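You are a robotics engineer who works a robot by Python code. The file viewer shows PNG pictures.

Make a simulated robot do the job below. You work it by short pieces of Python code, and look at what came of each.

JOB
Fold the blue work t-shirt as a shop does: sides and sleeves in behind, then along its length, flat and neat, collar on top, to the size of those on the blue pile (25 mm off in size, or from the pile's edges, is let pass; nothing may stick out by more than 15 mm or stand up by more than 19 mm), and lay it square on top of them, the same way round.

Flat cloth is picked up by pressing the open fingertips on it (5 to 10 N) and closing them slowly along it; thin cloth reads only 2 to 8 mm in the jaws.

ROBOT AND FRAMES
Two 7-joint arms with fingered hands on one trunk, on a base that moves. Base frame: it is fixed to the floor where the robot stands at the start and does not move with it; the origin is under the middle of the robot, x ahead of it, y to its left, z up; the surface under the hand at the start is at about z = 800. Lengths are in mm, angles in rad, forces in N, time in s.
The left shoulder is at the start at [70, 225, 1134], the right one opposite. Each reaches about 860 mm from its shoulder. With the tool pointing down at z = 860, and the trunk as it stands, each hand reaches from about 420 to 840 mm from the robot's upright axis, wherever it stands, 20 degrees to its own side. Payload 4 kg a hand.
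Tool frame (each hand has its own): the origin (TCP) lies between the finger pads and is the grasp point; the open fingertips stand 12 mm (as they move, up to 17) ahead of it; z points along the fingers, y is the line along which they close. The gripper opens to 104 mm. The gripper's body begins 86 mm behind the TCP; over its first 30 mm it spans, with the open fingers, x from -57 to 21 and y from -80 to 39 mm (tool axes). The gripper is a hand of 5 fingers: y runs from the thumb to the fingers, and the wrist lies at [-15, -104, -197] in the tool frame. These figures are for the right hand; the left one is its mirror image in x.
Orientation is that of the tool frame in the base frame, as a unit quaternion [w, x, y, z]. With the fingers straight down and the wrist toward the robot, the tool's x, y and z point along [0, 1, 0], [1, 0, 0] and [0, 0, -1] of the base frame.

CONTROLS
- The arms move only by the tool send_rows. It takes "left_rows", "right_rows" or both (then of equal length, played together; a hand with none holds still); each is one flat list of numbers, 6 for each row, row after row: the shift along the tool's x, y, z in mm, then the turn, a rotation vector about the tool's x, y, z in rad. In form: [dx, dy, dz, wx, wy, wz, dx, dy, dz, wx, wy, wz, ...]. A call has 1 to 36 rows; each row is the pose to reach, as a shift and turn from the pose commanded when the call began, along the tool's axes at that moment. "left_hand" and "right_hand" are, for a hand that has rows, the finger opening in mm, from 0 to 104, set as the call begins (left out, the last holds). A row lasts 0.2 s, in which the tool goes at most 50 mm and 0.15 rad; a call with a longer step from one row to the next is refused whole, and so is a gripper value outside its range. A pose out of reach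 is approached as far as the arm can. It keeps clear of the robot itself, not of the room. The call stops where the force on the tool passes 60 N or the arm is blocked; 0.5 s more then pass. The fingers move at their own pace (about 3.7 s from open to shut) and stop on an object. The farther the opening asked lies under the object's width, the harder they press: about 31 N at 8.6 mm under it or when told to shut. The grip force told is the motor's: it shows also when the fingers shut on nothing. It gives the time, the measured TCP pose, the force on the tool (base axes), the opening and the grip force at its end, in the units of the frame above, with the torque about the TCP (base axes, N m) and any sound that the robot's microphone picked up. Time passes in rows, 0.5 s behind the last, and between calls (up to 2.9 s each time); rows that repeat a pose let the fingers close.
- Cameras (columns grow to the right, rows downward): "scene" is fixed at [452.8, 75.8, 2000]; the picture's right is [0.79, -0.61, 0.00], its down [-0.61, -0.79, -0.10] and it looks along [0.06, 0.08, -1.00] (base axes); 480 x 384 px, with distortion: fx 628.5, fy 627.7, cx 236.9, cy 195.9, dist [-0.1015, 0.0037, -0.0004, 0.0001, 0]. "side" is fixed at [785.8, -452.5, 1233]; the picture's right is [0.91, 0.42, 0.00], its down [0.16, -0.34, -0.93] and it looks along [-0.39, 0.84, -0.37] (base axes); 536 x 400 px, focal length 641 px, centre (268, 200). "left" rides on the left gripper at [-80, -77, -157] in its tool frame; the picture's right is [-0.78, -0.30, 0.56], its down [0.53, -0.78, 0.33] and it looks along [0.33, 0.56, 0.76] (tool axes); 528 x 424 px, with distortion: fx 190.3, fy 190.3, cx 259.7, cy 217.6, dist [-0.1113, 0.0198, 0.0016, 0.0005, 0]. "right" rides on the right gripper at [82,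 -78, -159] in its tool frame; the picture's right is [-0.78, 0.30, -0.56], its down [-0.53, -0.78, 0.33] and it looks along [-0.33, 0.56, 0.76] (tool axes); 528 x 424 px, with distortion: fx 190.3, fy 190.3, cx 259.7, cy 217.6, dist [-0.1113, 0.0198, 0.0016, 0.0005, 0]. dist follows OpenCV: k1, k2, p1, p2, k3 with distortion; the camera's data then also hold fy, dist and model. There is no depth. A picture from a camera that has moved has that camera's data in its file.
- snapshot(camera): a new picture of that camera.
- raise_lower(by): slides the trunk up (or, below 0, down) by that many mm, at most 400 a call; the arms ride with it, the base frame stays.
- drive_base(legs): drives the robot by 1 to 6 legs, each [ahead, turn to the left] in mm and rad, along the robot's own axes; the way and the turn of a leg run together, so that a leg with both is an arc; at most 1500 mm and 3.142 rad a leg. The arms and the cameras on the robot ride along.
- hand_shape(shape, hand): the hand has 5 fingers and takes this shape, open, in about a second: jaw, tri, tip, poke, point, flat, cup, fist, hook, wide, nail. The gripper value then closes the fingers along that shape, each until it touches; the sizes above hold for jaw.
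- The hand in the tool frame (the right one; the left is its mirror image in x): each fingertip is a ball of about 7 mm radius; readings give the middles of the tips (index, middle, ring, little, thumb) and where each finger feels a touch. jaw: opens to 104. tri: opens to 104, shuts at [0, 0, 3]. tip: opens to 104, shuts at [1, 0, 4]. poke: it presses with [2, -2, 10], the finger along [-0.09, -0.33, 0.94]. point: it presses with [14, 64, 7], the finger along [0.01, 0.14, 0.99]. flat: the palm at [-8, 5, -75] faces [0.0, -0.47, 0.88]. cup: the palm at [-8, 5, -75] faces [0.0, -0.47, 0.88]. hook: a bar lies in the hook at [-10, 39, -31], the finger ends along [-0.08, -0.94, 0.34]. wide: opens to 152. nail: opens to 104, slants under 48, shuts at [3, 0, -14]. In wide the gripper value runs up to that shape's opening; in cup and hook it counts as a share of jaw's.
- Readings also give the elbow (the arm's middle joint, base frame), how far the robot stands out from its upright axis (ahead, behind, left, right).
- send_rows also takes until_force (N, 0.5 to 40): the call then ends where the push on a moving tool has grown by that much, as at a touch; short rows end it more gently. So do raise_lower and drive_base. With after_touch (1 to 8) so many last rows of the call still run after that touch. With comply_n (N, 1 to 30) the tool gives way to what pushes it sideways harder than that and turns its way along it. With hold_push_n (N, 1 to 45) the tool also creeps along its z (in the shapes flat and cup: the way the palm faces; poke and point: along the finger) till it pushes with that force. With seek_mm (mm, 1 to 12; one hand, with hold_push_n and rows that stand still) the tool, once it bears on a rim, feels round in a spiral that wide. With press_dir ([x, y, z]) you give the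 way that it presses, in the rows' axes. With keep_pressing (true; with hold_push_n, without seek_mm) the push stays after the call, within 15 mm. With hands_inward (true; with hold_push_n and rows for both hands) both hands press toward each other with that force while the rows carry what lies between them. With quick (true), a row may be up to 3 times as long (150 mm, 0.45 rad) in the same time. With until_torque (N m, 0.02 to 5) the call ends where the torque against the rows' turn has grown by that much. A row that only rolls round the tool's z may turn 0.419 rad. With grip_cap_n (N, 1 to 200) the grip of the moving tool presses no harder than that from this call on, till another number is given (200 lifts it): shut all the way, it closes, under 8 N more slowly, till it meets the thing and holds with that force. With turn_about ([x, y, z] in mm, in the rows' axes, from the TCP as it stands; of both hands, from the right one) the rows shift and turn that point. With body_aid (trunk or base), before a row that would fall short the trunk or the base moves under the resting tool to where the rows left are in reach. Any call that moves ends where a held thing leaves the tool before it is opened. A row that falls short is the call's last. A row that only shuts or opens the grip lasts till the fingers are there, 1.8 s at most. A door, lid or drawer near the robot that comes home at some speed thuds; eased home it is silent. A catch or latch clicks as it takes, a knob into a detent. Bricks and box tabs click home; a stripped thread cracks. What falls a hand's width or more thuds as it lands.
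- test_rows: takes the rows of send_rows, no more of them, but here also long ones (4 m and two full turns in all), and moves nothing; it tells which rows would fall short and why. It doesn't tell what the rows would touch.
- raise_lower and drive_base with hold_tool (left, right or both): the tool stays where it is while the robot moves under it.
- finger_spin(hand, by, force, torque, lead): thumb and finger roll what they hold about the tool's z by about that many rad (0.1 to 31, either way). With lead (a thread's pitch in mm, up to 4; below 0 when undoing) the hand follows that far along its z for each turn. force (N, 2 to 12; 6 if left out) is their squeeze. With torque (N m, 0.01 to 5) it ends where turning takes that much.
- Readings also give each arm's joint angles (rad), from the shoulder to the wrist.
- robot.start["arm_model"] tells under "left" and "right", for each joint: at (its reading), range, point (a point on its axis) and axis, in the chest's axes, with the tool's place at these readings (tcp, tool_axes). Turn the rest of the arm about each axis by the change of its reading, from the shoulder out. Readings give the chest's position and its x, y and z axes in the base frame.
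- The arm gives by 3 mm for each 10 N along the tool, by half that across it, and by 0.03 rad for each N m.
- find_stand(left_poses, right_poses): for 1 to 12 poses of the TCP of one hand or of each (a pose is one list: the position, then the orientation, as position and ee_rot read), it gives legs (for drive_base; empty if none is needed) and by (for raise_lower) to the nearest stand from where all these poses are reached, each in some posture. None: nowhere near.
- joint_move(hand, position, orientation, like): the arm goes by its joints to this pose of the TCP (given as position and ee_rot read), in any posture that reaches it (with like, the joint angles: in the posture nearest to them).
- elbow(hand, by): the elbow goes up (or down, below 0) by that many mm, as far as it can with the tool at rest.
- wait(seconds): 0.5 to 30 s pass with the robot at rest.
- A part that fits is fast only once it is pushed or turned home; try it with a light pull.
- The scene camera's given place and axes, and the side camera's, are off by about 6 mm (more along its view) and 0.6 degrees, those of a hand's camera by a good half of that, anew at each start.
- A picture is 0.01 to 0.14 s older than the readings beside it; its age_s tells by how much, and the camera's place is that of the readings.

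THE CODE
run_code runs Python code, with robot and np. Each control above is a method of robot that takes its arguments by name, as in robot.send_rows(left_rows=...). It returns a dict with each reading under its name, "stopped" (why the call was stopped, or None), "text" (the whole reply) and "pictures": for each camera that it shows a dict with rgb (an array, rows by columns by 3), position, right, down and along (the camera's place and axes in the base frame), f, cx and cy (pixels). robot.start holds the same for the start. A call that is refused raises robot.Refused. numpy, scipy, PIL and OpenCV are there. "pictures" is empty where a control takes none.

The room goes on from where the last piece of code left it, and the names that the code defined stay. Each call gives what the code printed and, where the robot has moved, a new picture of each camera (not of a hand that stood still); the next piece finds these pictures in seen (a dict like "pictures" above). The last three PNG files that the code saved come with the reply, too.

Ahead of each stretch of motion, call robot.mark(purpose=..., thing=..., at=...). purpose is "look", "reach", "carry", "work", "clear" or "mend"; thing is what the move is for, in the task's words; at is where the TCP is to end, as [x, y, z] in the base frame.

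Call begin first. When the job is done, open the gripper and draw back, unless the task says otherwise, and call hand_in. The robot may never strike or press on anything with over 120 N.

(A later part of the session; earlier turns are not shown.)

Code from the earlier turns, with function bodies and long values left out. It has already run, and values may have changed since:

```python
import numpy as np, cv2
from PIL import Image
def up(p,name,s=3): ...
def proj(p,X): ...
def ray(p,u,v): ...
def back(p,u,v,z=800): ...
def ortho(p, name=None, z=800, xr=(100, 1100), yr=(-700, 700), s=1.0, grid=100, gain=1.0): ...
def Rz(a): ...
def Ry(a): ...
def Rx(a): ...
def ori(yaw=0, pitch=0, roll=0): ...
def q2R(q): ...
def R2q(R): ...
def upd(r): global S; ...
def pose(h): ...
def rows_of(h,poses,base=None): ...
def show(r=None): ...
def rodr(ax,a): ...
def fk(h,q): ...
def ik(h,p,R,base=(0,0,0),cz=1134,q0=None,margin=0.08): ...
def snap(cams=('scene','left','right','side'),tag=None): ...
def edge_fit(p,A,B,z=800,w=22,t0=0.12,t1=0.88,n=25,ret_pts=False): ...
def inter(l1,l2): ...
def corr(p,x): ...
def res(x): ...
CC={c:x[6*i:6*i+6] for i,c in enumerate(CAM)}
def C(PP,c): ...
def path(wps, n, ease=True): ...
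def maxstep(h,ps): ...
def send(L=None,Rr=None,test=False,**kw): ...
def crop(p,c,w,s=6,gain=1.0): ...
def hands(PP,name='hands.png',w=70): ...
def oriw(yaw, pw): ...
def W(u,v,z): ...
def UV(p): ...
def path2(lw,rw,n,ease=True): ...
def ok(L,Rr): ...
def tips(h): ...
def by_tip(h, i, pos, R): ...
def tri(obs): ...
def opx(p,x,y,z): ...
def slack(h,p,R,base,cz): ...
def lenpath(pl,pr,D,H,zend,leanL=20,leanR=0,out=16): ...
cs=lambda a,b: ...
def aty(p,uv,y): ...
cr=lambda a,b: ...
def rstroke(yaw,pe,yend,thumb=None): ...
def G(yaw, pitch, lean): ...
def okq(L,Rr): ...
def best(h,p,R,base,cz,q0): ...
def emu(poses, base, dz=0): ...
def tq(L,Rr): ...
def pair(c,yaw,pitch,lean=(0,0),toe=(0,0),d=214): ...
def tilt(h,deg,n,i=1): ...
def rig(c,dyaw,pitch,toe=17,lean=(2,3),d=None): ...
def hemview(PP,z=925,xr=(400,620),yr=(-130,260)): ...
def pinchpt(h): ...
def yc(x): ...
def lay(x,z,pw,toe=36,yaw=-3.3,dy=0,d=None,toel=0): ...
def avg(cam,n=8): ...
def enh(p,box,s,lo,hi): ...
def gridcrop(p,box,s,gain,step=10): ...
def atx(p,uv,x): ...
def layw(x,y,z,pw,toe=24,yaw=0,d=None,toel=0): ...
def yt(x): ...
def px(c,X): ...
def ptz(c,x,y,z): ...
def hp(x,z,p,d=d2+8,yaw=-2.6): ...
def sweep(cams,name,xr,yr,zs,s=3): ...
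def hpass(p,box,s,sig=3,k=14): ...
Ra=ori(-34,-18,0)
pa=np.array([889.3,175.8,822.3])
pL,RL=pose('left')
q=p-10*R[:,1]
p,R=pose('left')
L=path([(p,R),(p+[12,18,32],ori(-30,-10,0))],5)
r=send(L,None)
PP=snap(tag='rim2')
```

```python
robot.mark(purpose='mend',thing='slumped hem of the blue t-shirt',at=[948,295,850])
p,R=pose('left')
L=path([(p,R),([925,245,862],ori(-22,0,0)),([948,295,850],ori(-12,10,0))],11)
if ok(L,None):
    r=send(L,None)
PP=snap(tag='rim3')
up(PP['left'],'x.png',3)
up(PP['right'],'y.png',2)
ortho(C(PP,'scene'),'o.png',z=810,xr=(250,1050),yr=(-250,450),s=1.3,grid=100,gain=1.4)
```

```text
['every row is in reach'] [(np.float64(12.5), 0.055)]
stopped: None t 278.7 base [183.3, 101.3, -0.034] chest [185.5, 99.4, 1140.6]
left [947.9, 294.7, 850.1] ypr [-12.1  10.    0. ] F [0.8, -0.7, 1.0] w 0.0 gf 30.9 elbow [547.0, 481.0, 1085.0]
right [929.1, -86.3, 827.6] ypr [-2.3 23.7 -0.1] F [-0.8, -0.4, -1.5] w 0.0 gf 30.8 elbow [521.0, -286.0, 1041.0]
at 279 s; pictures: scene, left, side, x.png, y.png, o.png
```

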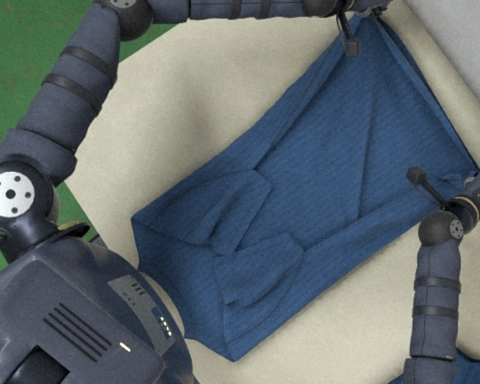

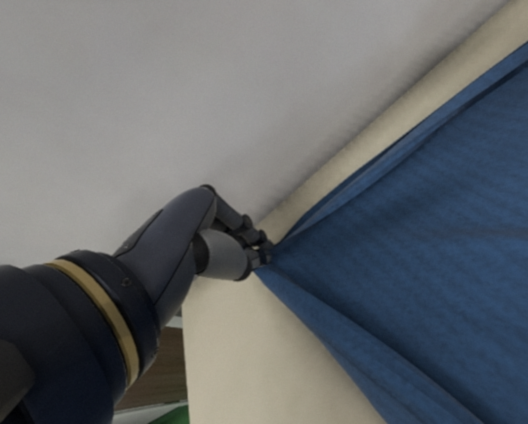

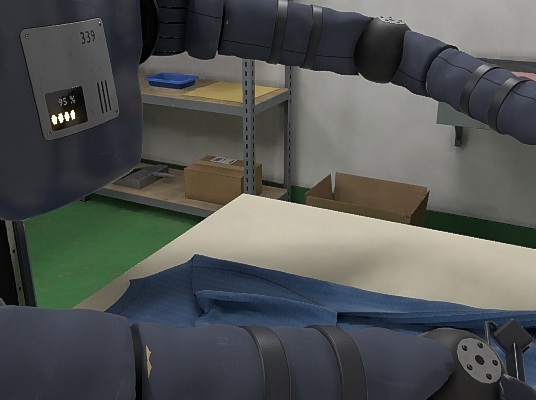

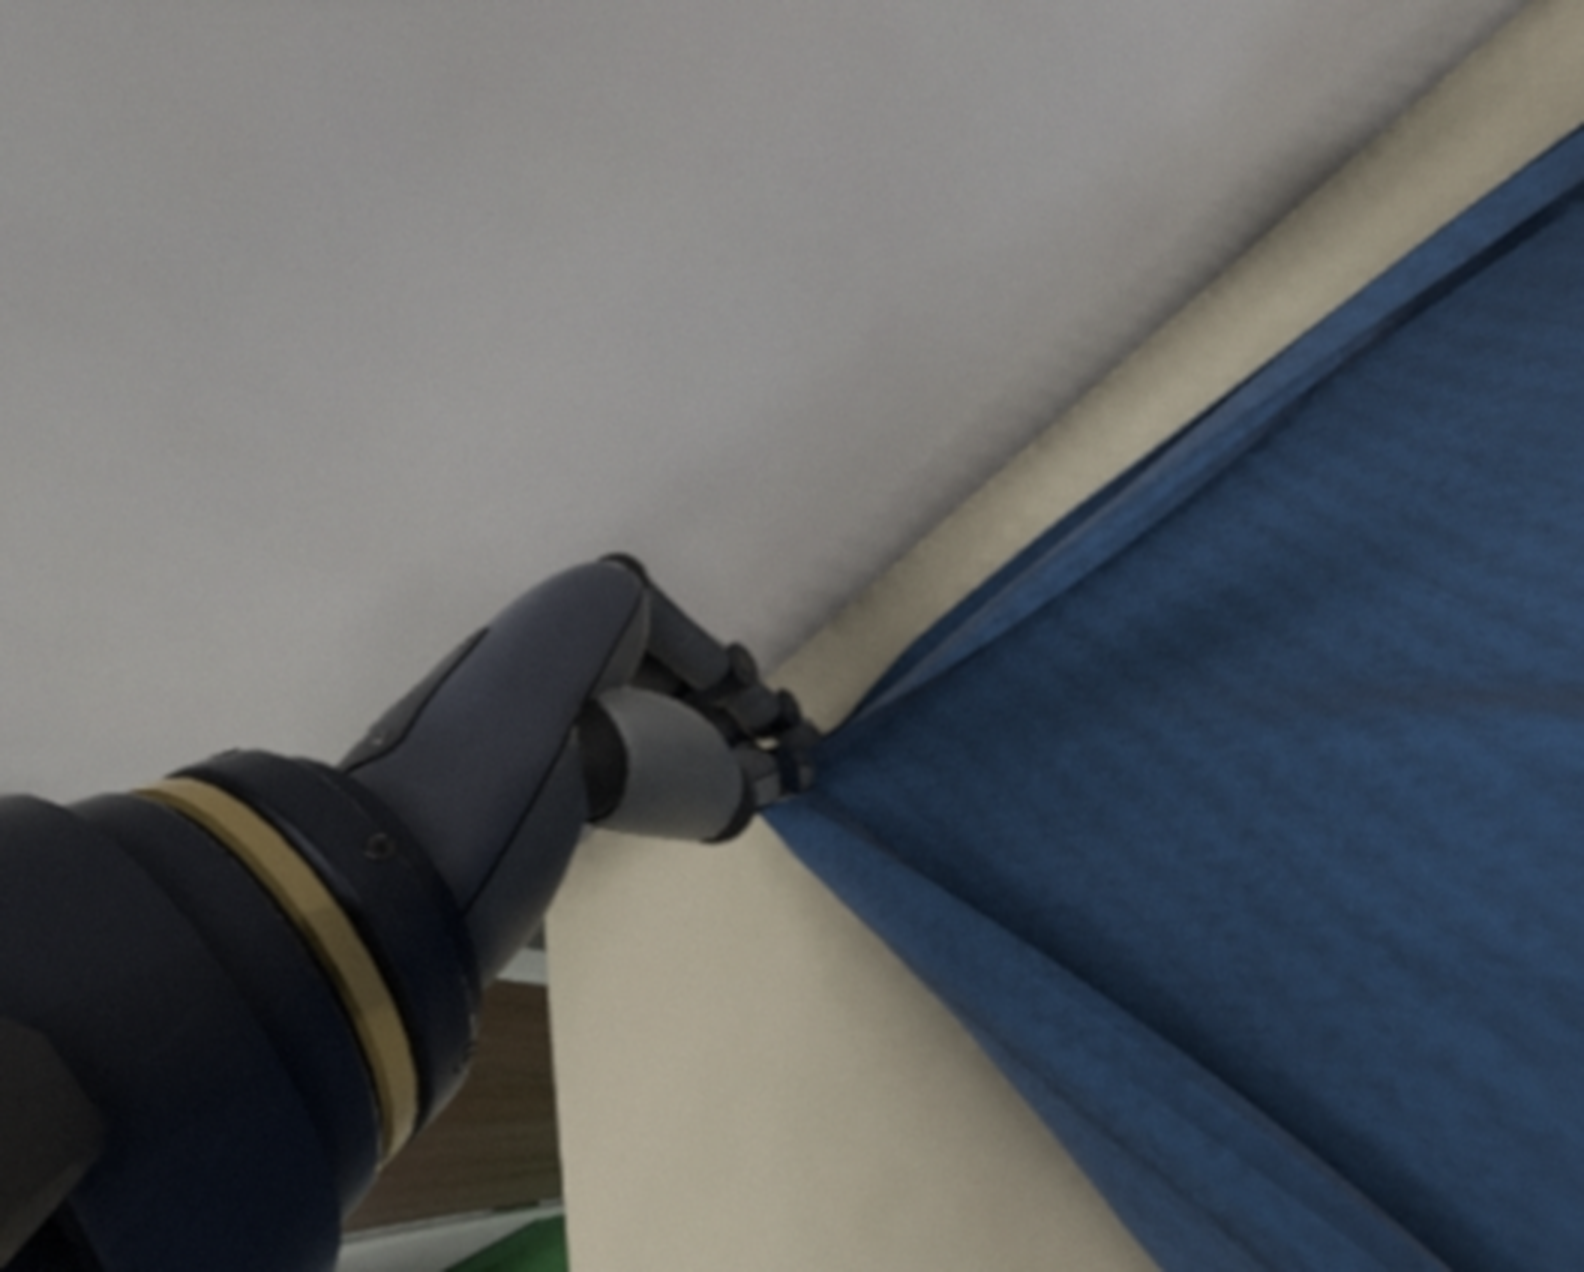

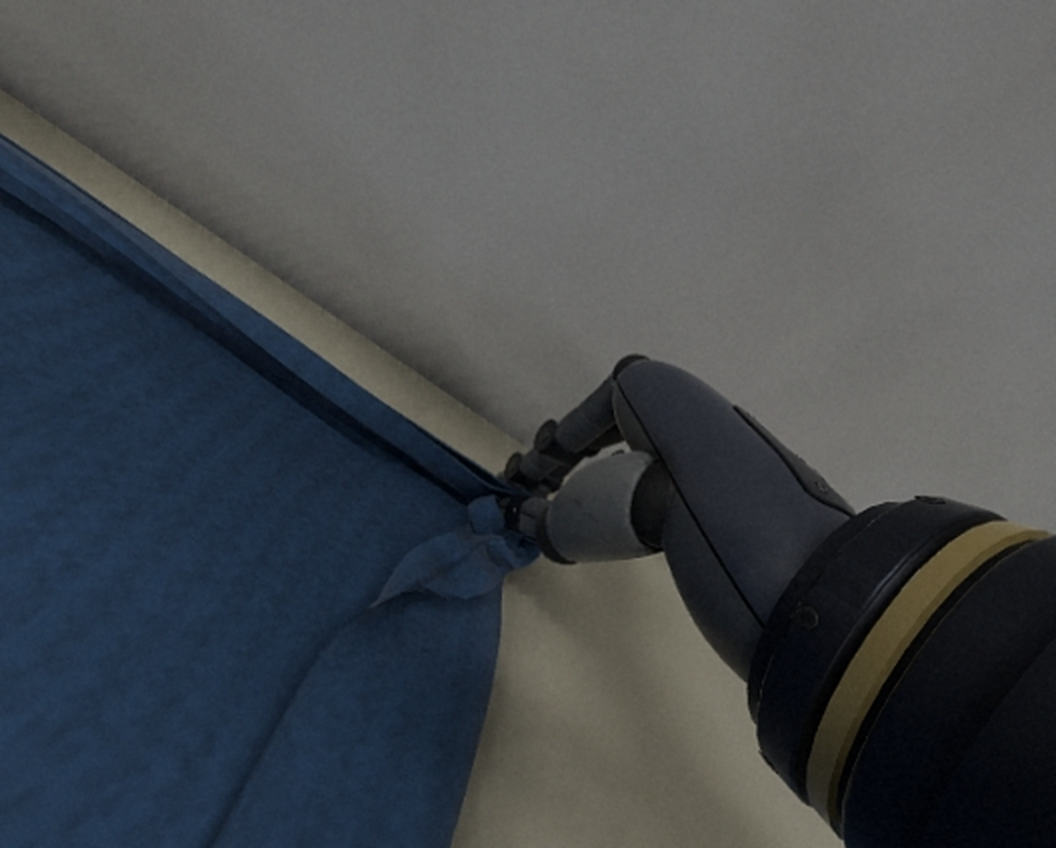

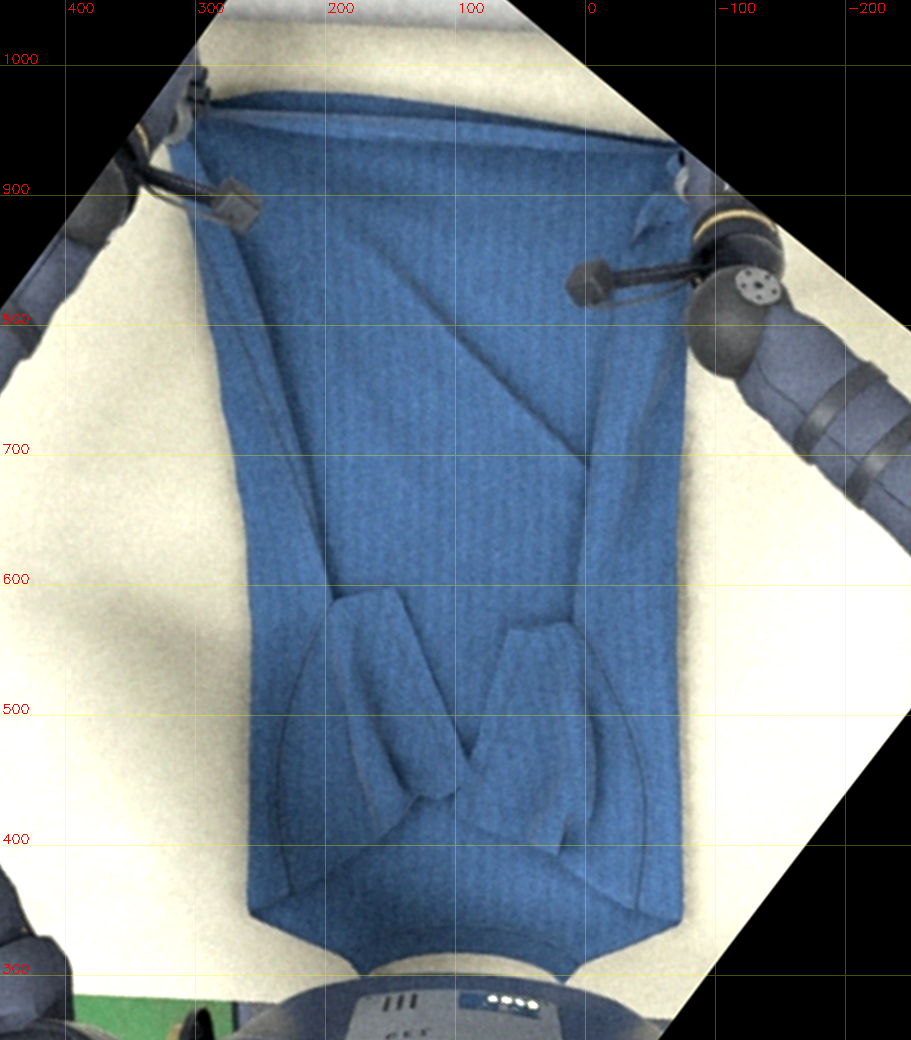

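```python
al=corr(avg('left',8),CC['left']); ar=corr(avg('right',8),CC['right']); asn=corr(avg('scene',8),CC['scene'])
Image.fromarray(hpass(al,(230,130,528,424),4,sig=3,k=12)).save('x.png')
Image.fromarray(hpass(asn,(120,0,480,380),3,sig=2.5,k=10)).save('y.png')
Image.fromarray(gridcrop(ar,(150,200,300,340),7,3.2)).save('z.png')
```

```text
left noise 4.3
right noise 4.73
scene noise 2.34
at 279 s; pictures: x.png, y.png, z.png
```

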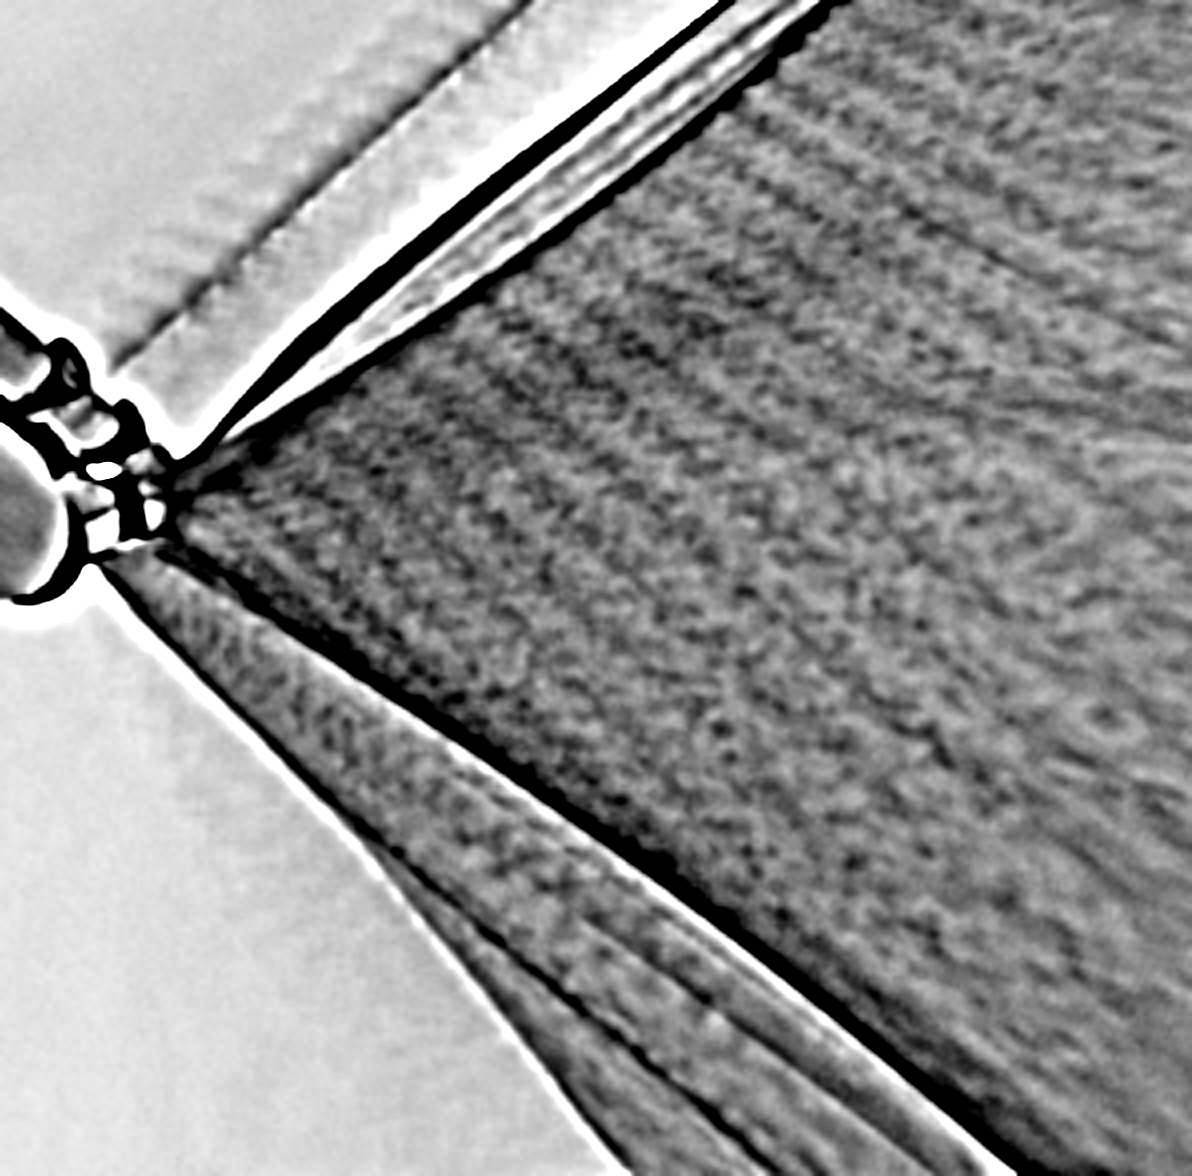

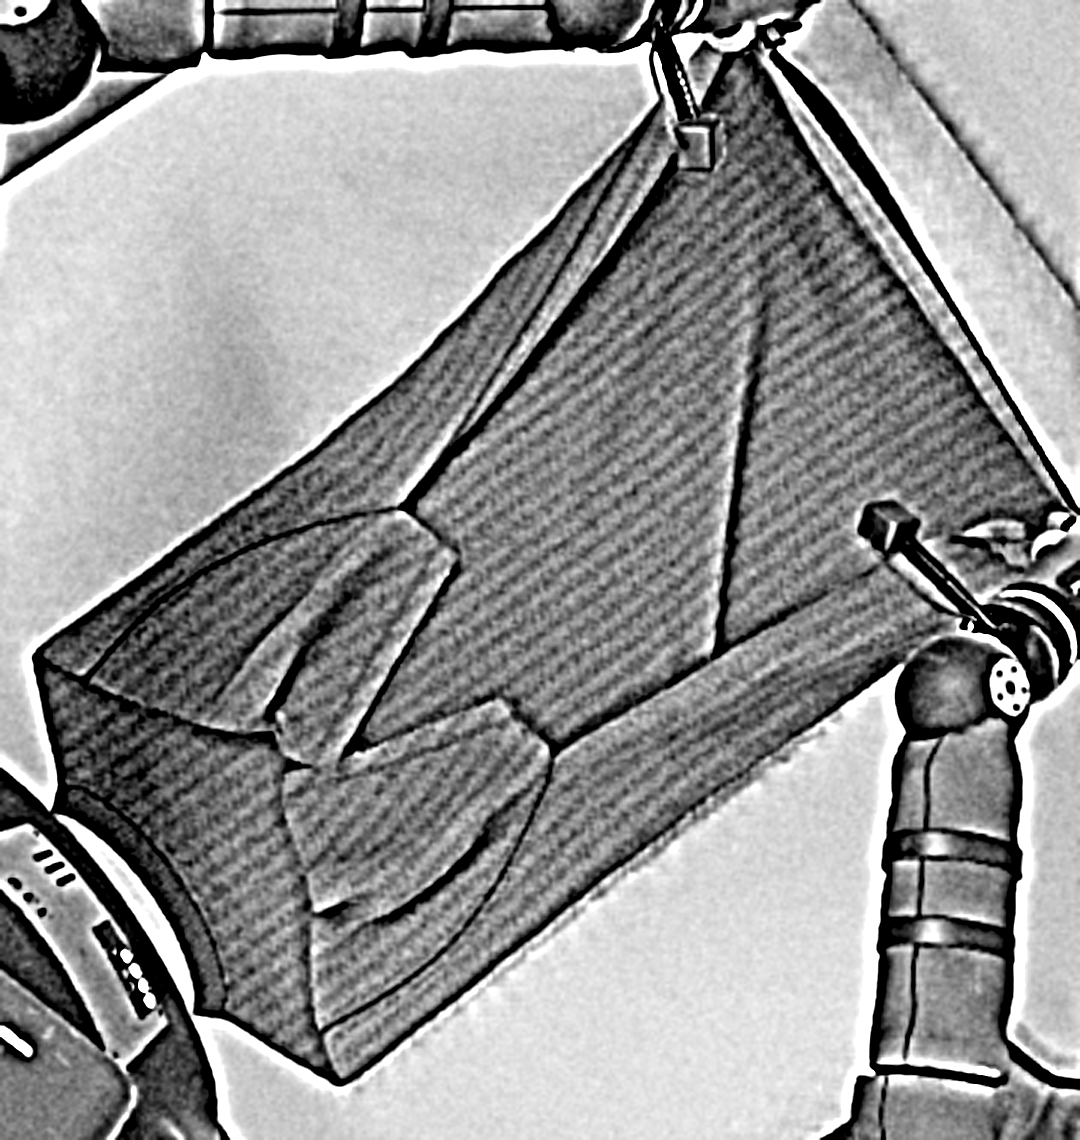

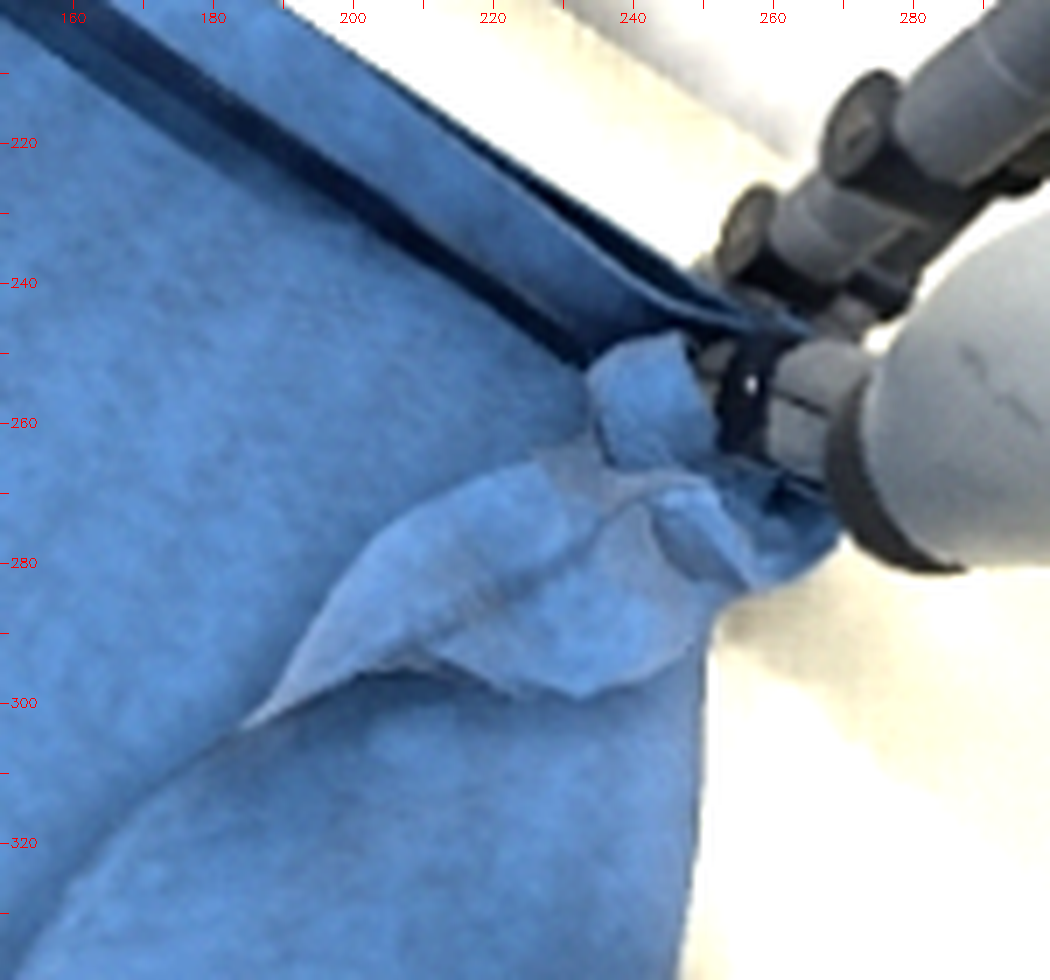

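```python
print(tri([(ar,(185,303)),(asn,(438.0,179.0))]))
for uv in [(185,303),(210,293),(232,298),(258,282),(225,266),(235,252),(246,247)]:
    print(uv,[np.round(back(ar,*uv,z)) for z in (812,825)])
Image.fromarray(gridcrop(asn,(400,140,480,220),12,1.8)).save('x.png')
Image.fromarray(ortho(ar,None,z=818,xr=(820,970),yr=(-140,40),s=6,grid=25,gain=3.2)).save('y.png')
```

```text
(array([861.7, -36. , 813.2]), [0.6, 0.6])
(185, 303) [array([863., -36., 812.]), array([856., -32., 825.])]
(210, 293) [array([877., -52., 812.]), array([869., -47., 825.])]
(232, 298) [array([881., -72., 812.]), array([872., -65., 825.])]
(258, 282) [array([908., -99., 812.]), array([897., -88., 825.])]
(225, 266) [array([908., -60., 812.]), array([897., -54., 825.])]
(235, 252) [array([930., -68., 812.]), array([916., -61., 825.])]
(246, 247) [array([944., -81., 812.]), array([930., -72., 825.])]
at 279 s; pictures: x.png, y.png
```

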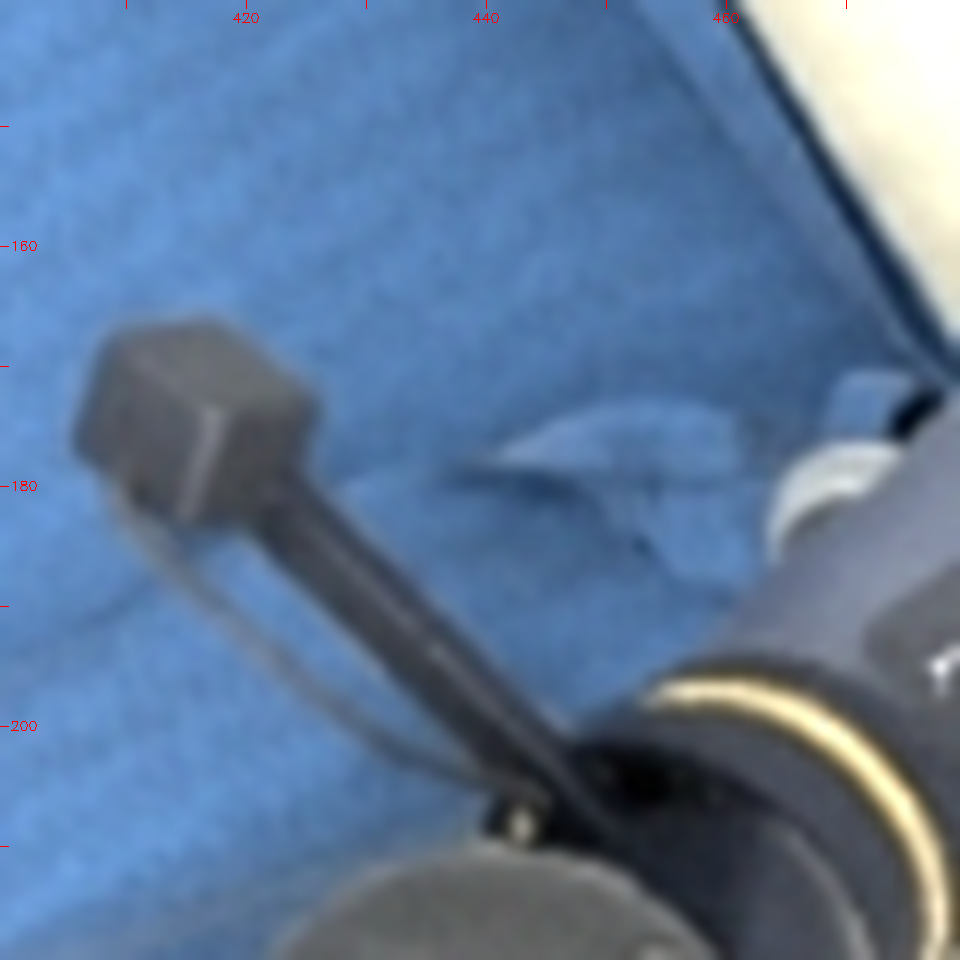

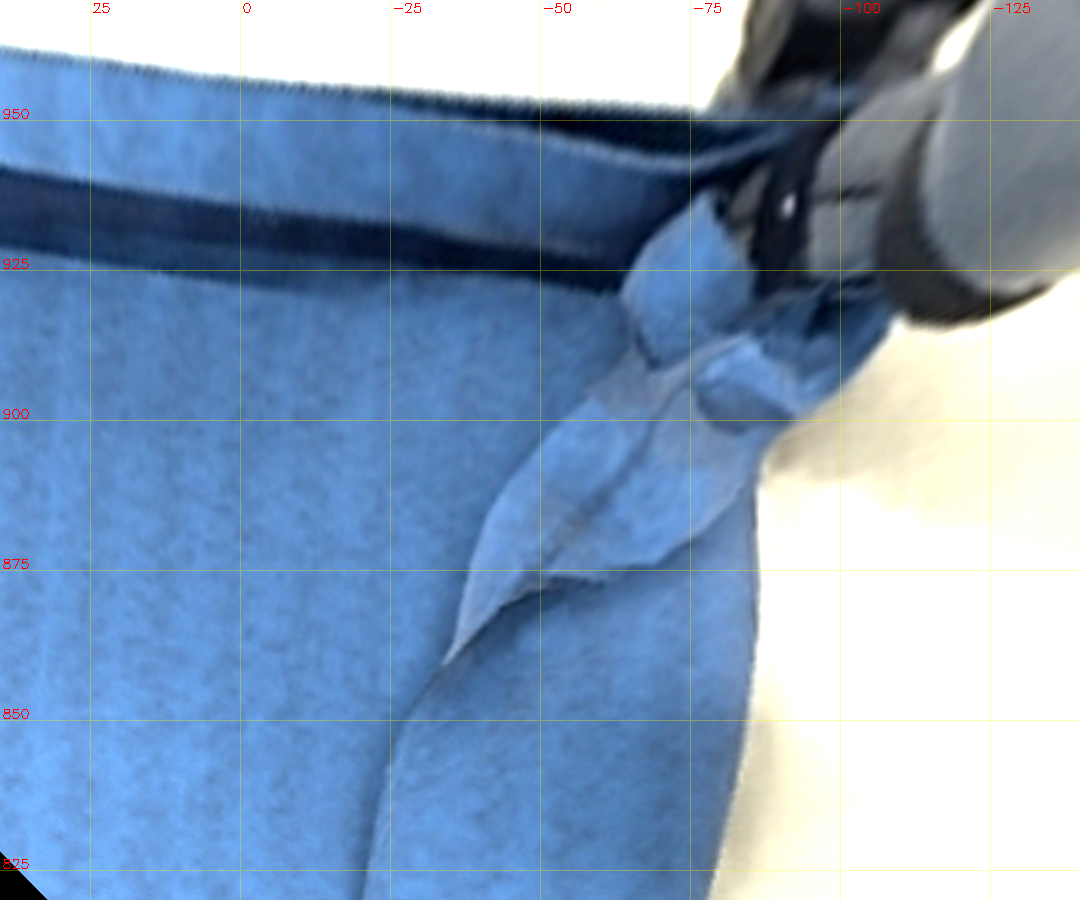

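```python
robot.mark(purpose='mend',thing='turned-back right hem corner of the blue t-shirt',at=[885,-70,885])
pl,Rl=pose('left'); pr,Rr_=pose('right')
L=path([(pl,Rl),(pl+[2,-2,-22],ori(-8,14,0))],5)
R_=path([(pr,Rr_),(pr+[10,0,-4],ori(-2,15,0))],5)
if ok(L,R_): r=send(L,R_)
pr,Rr_=pose('right')
R_=[(pr+[2*k,0,0.5*k],Rr_) for k in range(1,5)]+path([(pr+[8,0,2],Rr_),(pr+[4,0,40],ori(0,10,0)),([890,-70,888],ori(10,0,0))],8)
if ok(None,R_): r=send(None,R_,right_hand=34)
PP=snap(tag='rc1'); ar1=corr(avg('right',6),CC['right'])
Image.fromarray(gridcrop(ar1,(150,180,340,360),6,3.0)).save('x.png')
up(PP['left'],'y.png',2)
```

```text
['every row is in reach'] [(np.float64(5.5), 0.025), (np.float64(2.7), 0.038)]
stopped: None t 280.5 base [183.3, 101.3, -0.034] chest [185.4, 99.2, 1140.6]
left [950.2, 292.9, 828.8] ypr [-8.  14.   0.3] F [0.1, -0.5, -0.4] w 0.0 gf 31.4 elbow [543.0, 480.0, 1066.0]
right [938.9, -86.3, 824.0] ypr [-2.4 15.6  0.2] F [0.6, -0.2, 0.7] w 0.0 gf 30.0 elbow [536.0, -268.0, 1057.0]
['every row is in reach'] [(np.float64(15.7), 0.062)]
stopped: None t 283.8 base [183.3, 101.3, -0.034] chest [185.8, 99.4, 1139.0]
left [950.5, 293.4, 829.1] ypr [-8.  14.   0.5] F [0.9, 0.7, 0.0] w 0.0 gf 31.7 elbow [544.0, 480.0, 1070.0]
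right [890.9, -70.9, 888.6] ypr [10.2 -0.4 -0. ] F [-1.2, -0.3, 0.8] w 36.5 gf 0.0 elbow [539.0, -283.0, 1111.0]
right noise 2.25
at 284 s; pictures: scene, right, left, side, x.png, y.png
```

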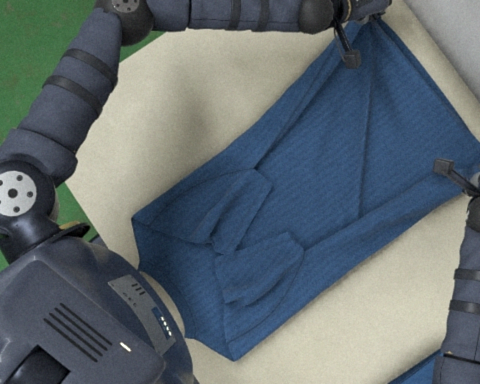

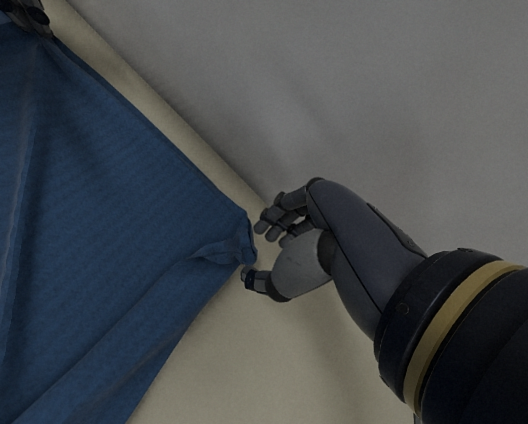

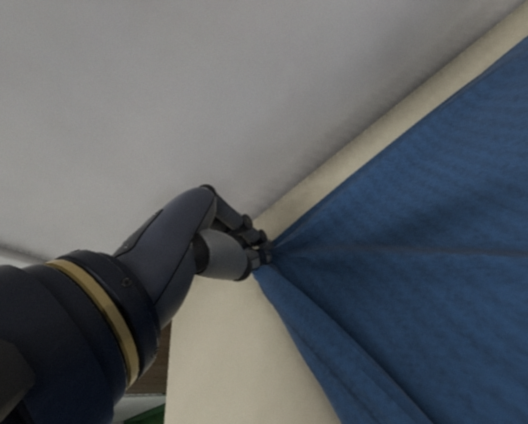

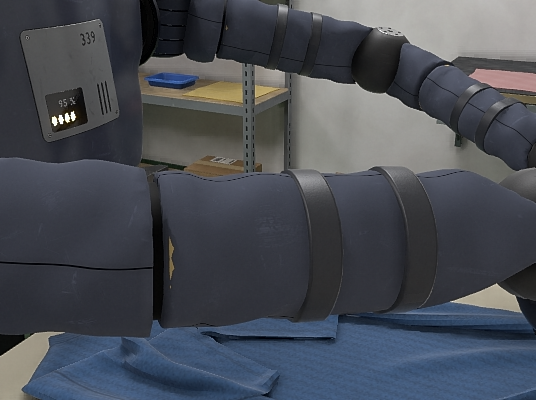

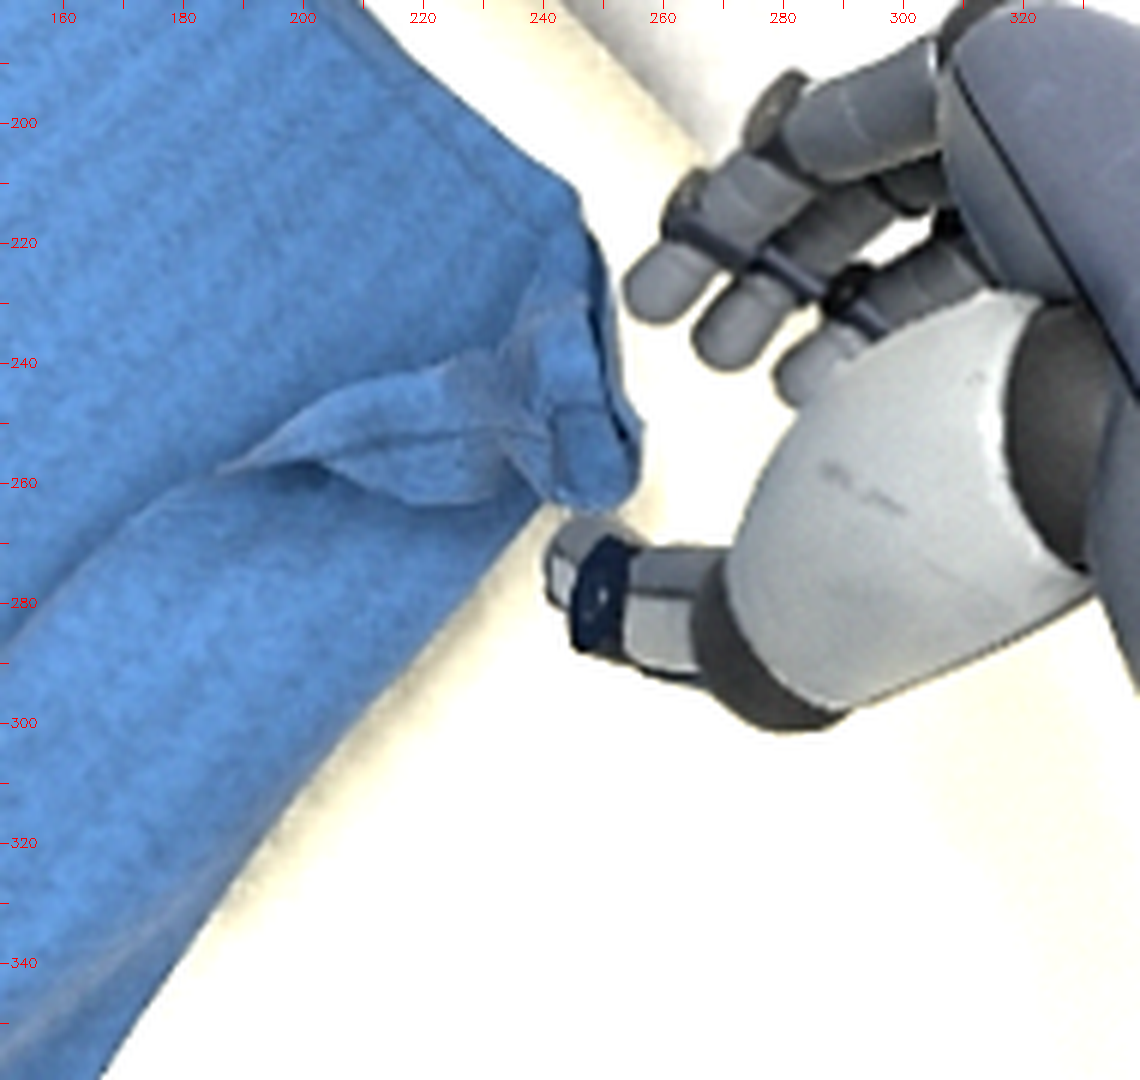

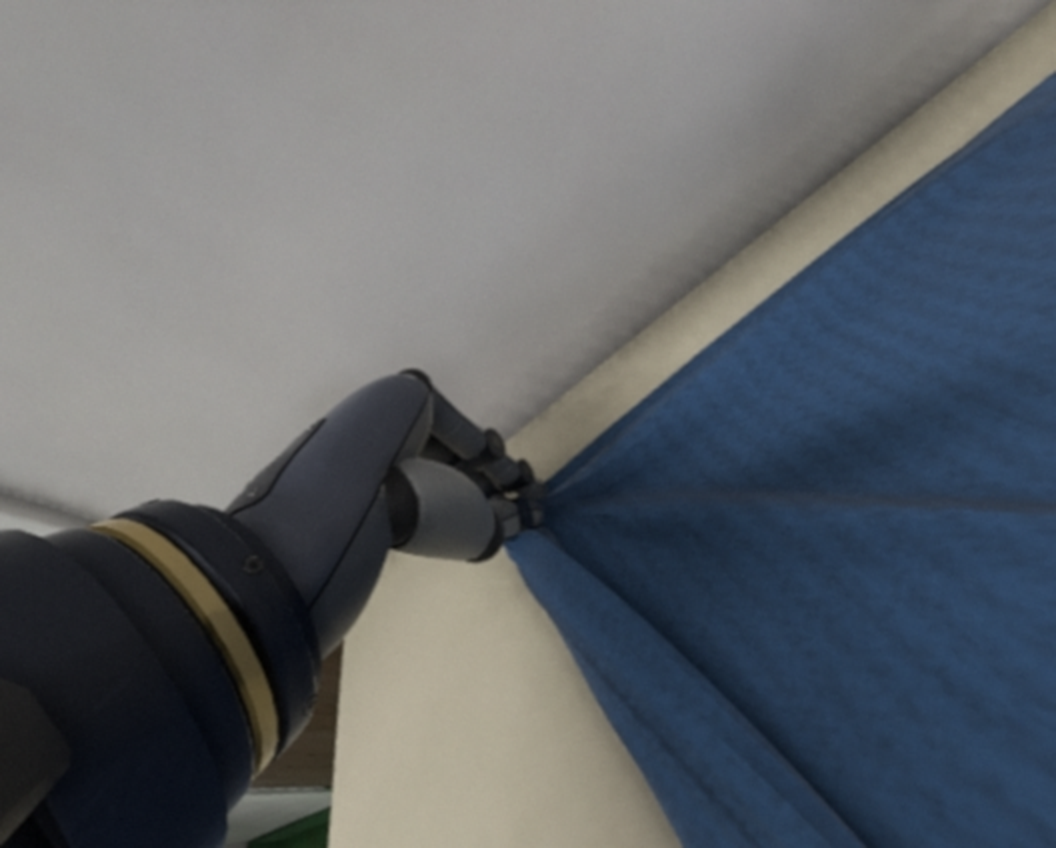

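```python
for a_,b_ in [((185,303),(186,258)),((210,293),(203,256)),((232,298),(219,263)),((225,266),(223,242)),((215,290),(212,253))]:
    print(tri([(ar,a_),(ar1,b_)]))
Image.fromarray(ortho(ar1,None,z=816,xr=(820,980),yr=(-140,40),s=6,grid=25,gain=3.0)).save('y.png')
Image.fromarray(hpass(ar1,(160,195,270,290),10,sig=3,k=7)).save('x.png')
asn=corr(avg('scene',6),CC['scene'])
ortho(asn,'o.png',z=808,xr=(250,1050),yr=(-250,450),s=1.3,grid=100,gain=1.4)
```

```text
(array([855.6, -27.5, 831.5]), [4.0, 4.0])
(array([868.9, -41.3, 830.8]), [4.5, 4.5])
(array([876.8, -62.8, 823.6]), [4.3, 4.3])
(array([903.2, -52.8, 820.9]), [4.5, 4.5])
(array([883.9, -51.1, 814.4]), [5.3, 5.3])
scene noise 2.25
at 284 s; pictures: y.png, x.png, o.png
```

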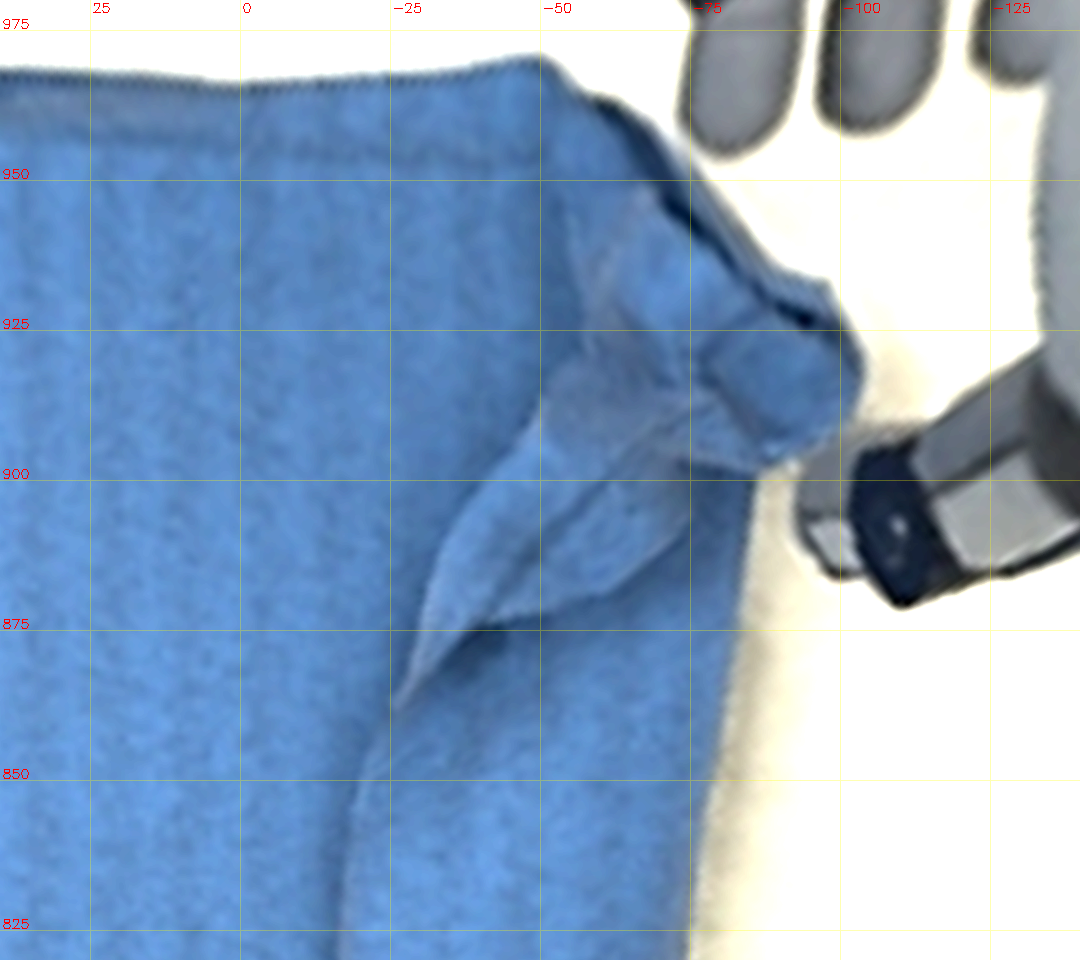

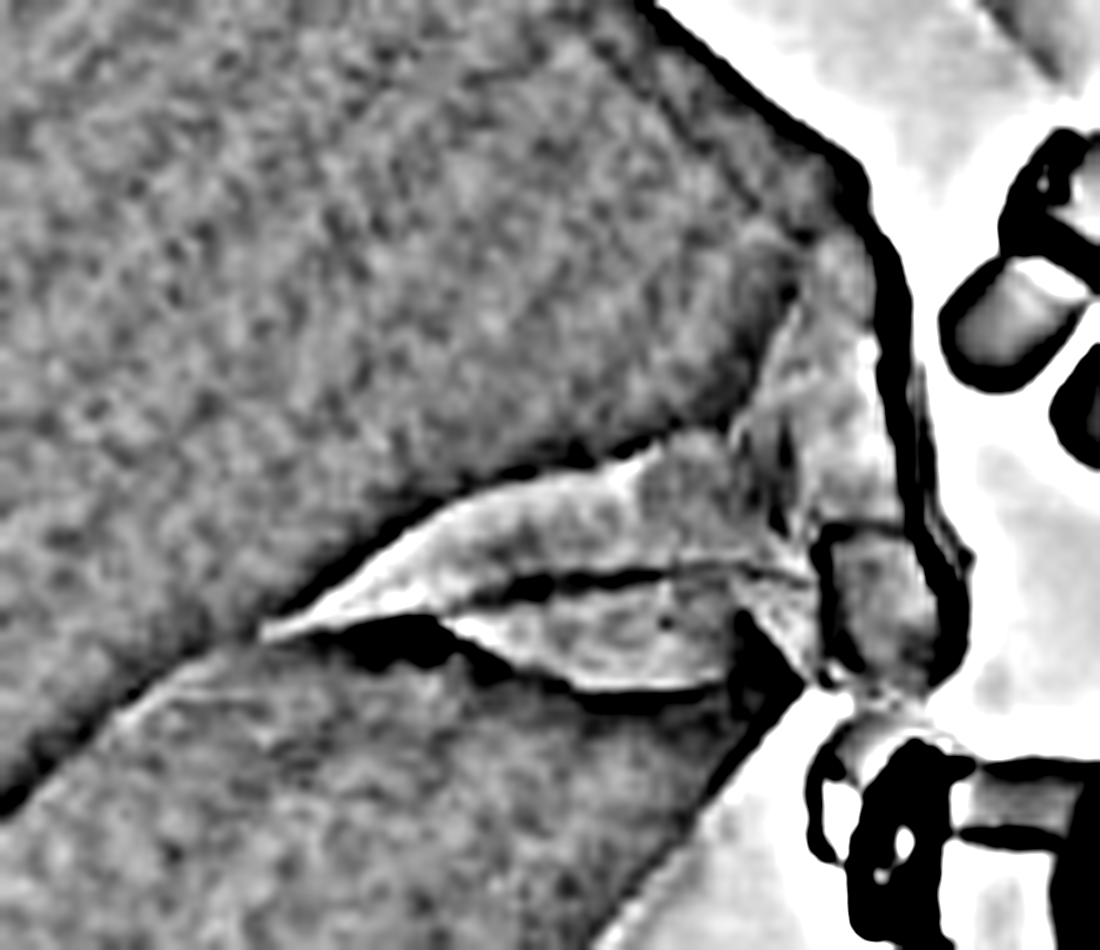

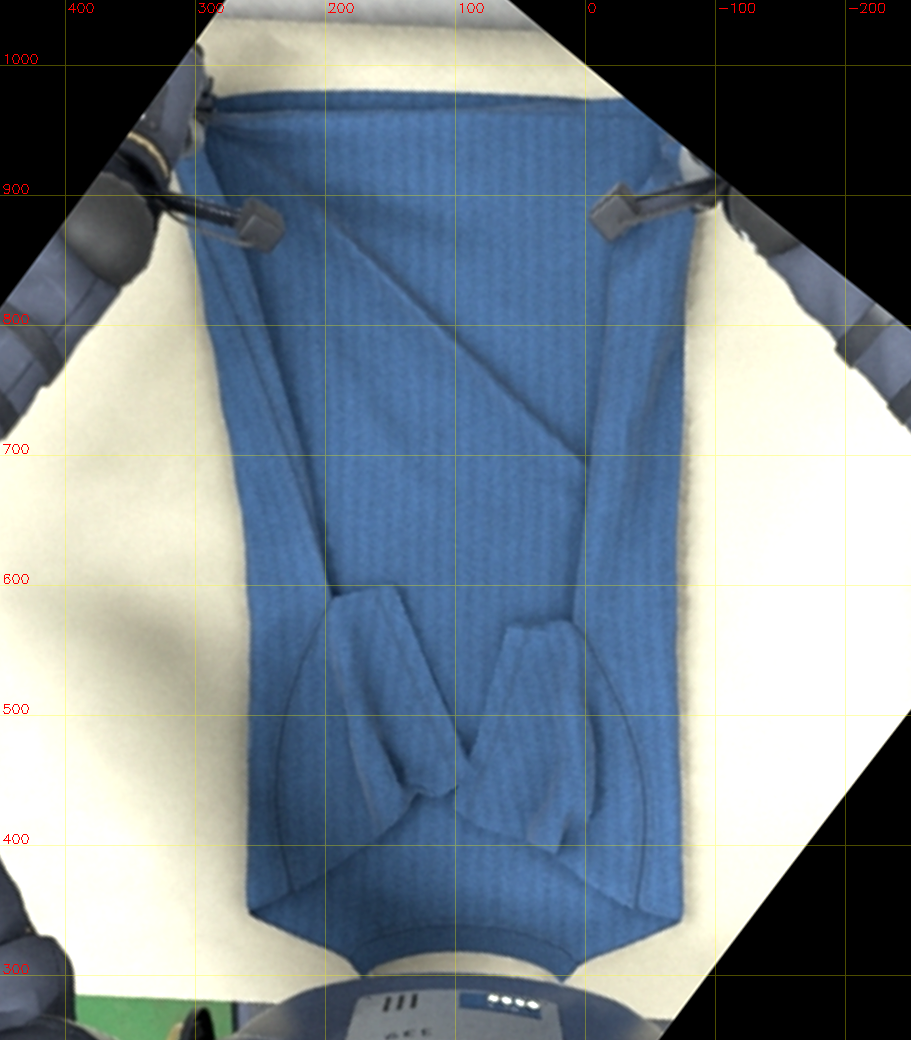

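```python
pr,Rr_=pose('right')
R_=path([(pr,Rr_),([918,-104,850],ori(-12,8,0))],6)
if ok(None,R_): r=send(None,R_,right_hand=40)
ar2=corr(avg('right',6),CC['right'])
Image.fromarray(gridcrop(ar2,(160,200,310,340),7,3.0)).save('x.png')
Image.fromarray(hpass(ar2,(170,215,280,320),10,sig=3,k=7)).save('y.png')
print(tips('right'))
```

```text
['every row is in reach'] [(np.float64(11.7), 0.084)]
stopped: None t 285.5 base [183.3, 101.3, -0.034] chest [185.6, 99.1, 1139.1]
left [950.3, 293.0, 828.6] ypr [-8.  14.   0.3] F [0.9, 0.5, -0.2] w 0.0 gf 31.0 elbow [544.0, 480.0, 1070.0]
right [918.5, -103.7, 849.2] ypr [-12.4   8.    0.3] F [-1.4, -1.7, 0.1] w 40.9 gf 0.1 elbow [540.0, -272.0, 1084.0]
right noise 4.34
[[ 946.9 -103.4  849.9]
 [ 943.5 -120.3  847.9]
 [ 939.1 -135.4  853. ]
 [ 936.1 -150.4  865.3]
 [ 891.2  -97.7  841.9]]
at 286 s; pictures: scene, right, side, x.png, y.png
```

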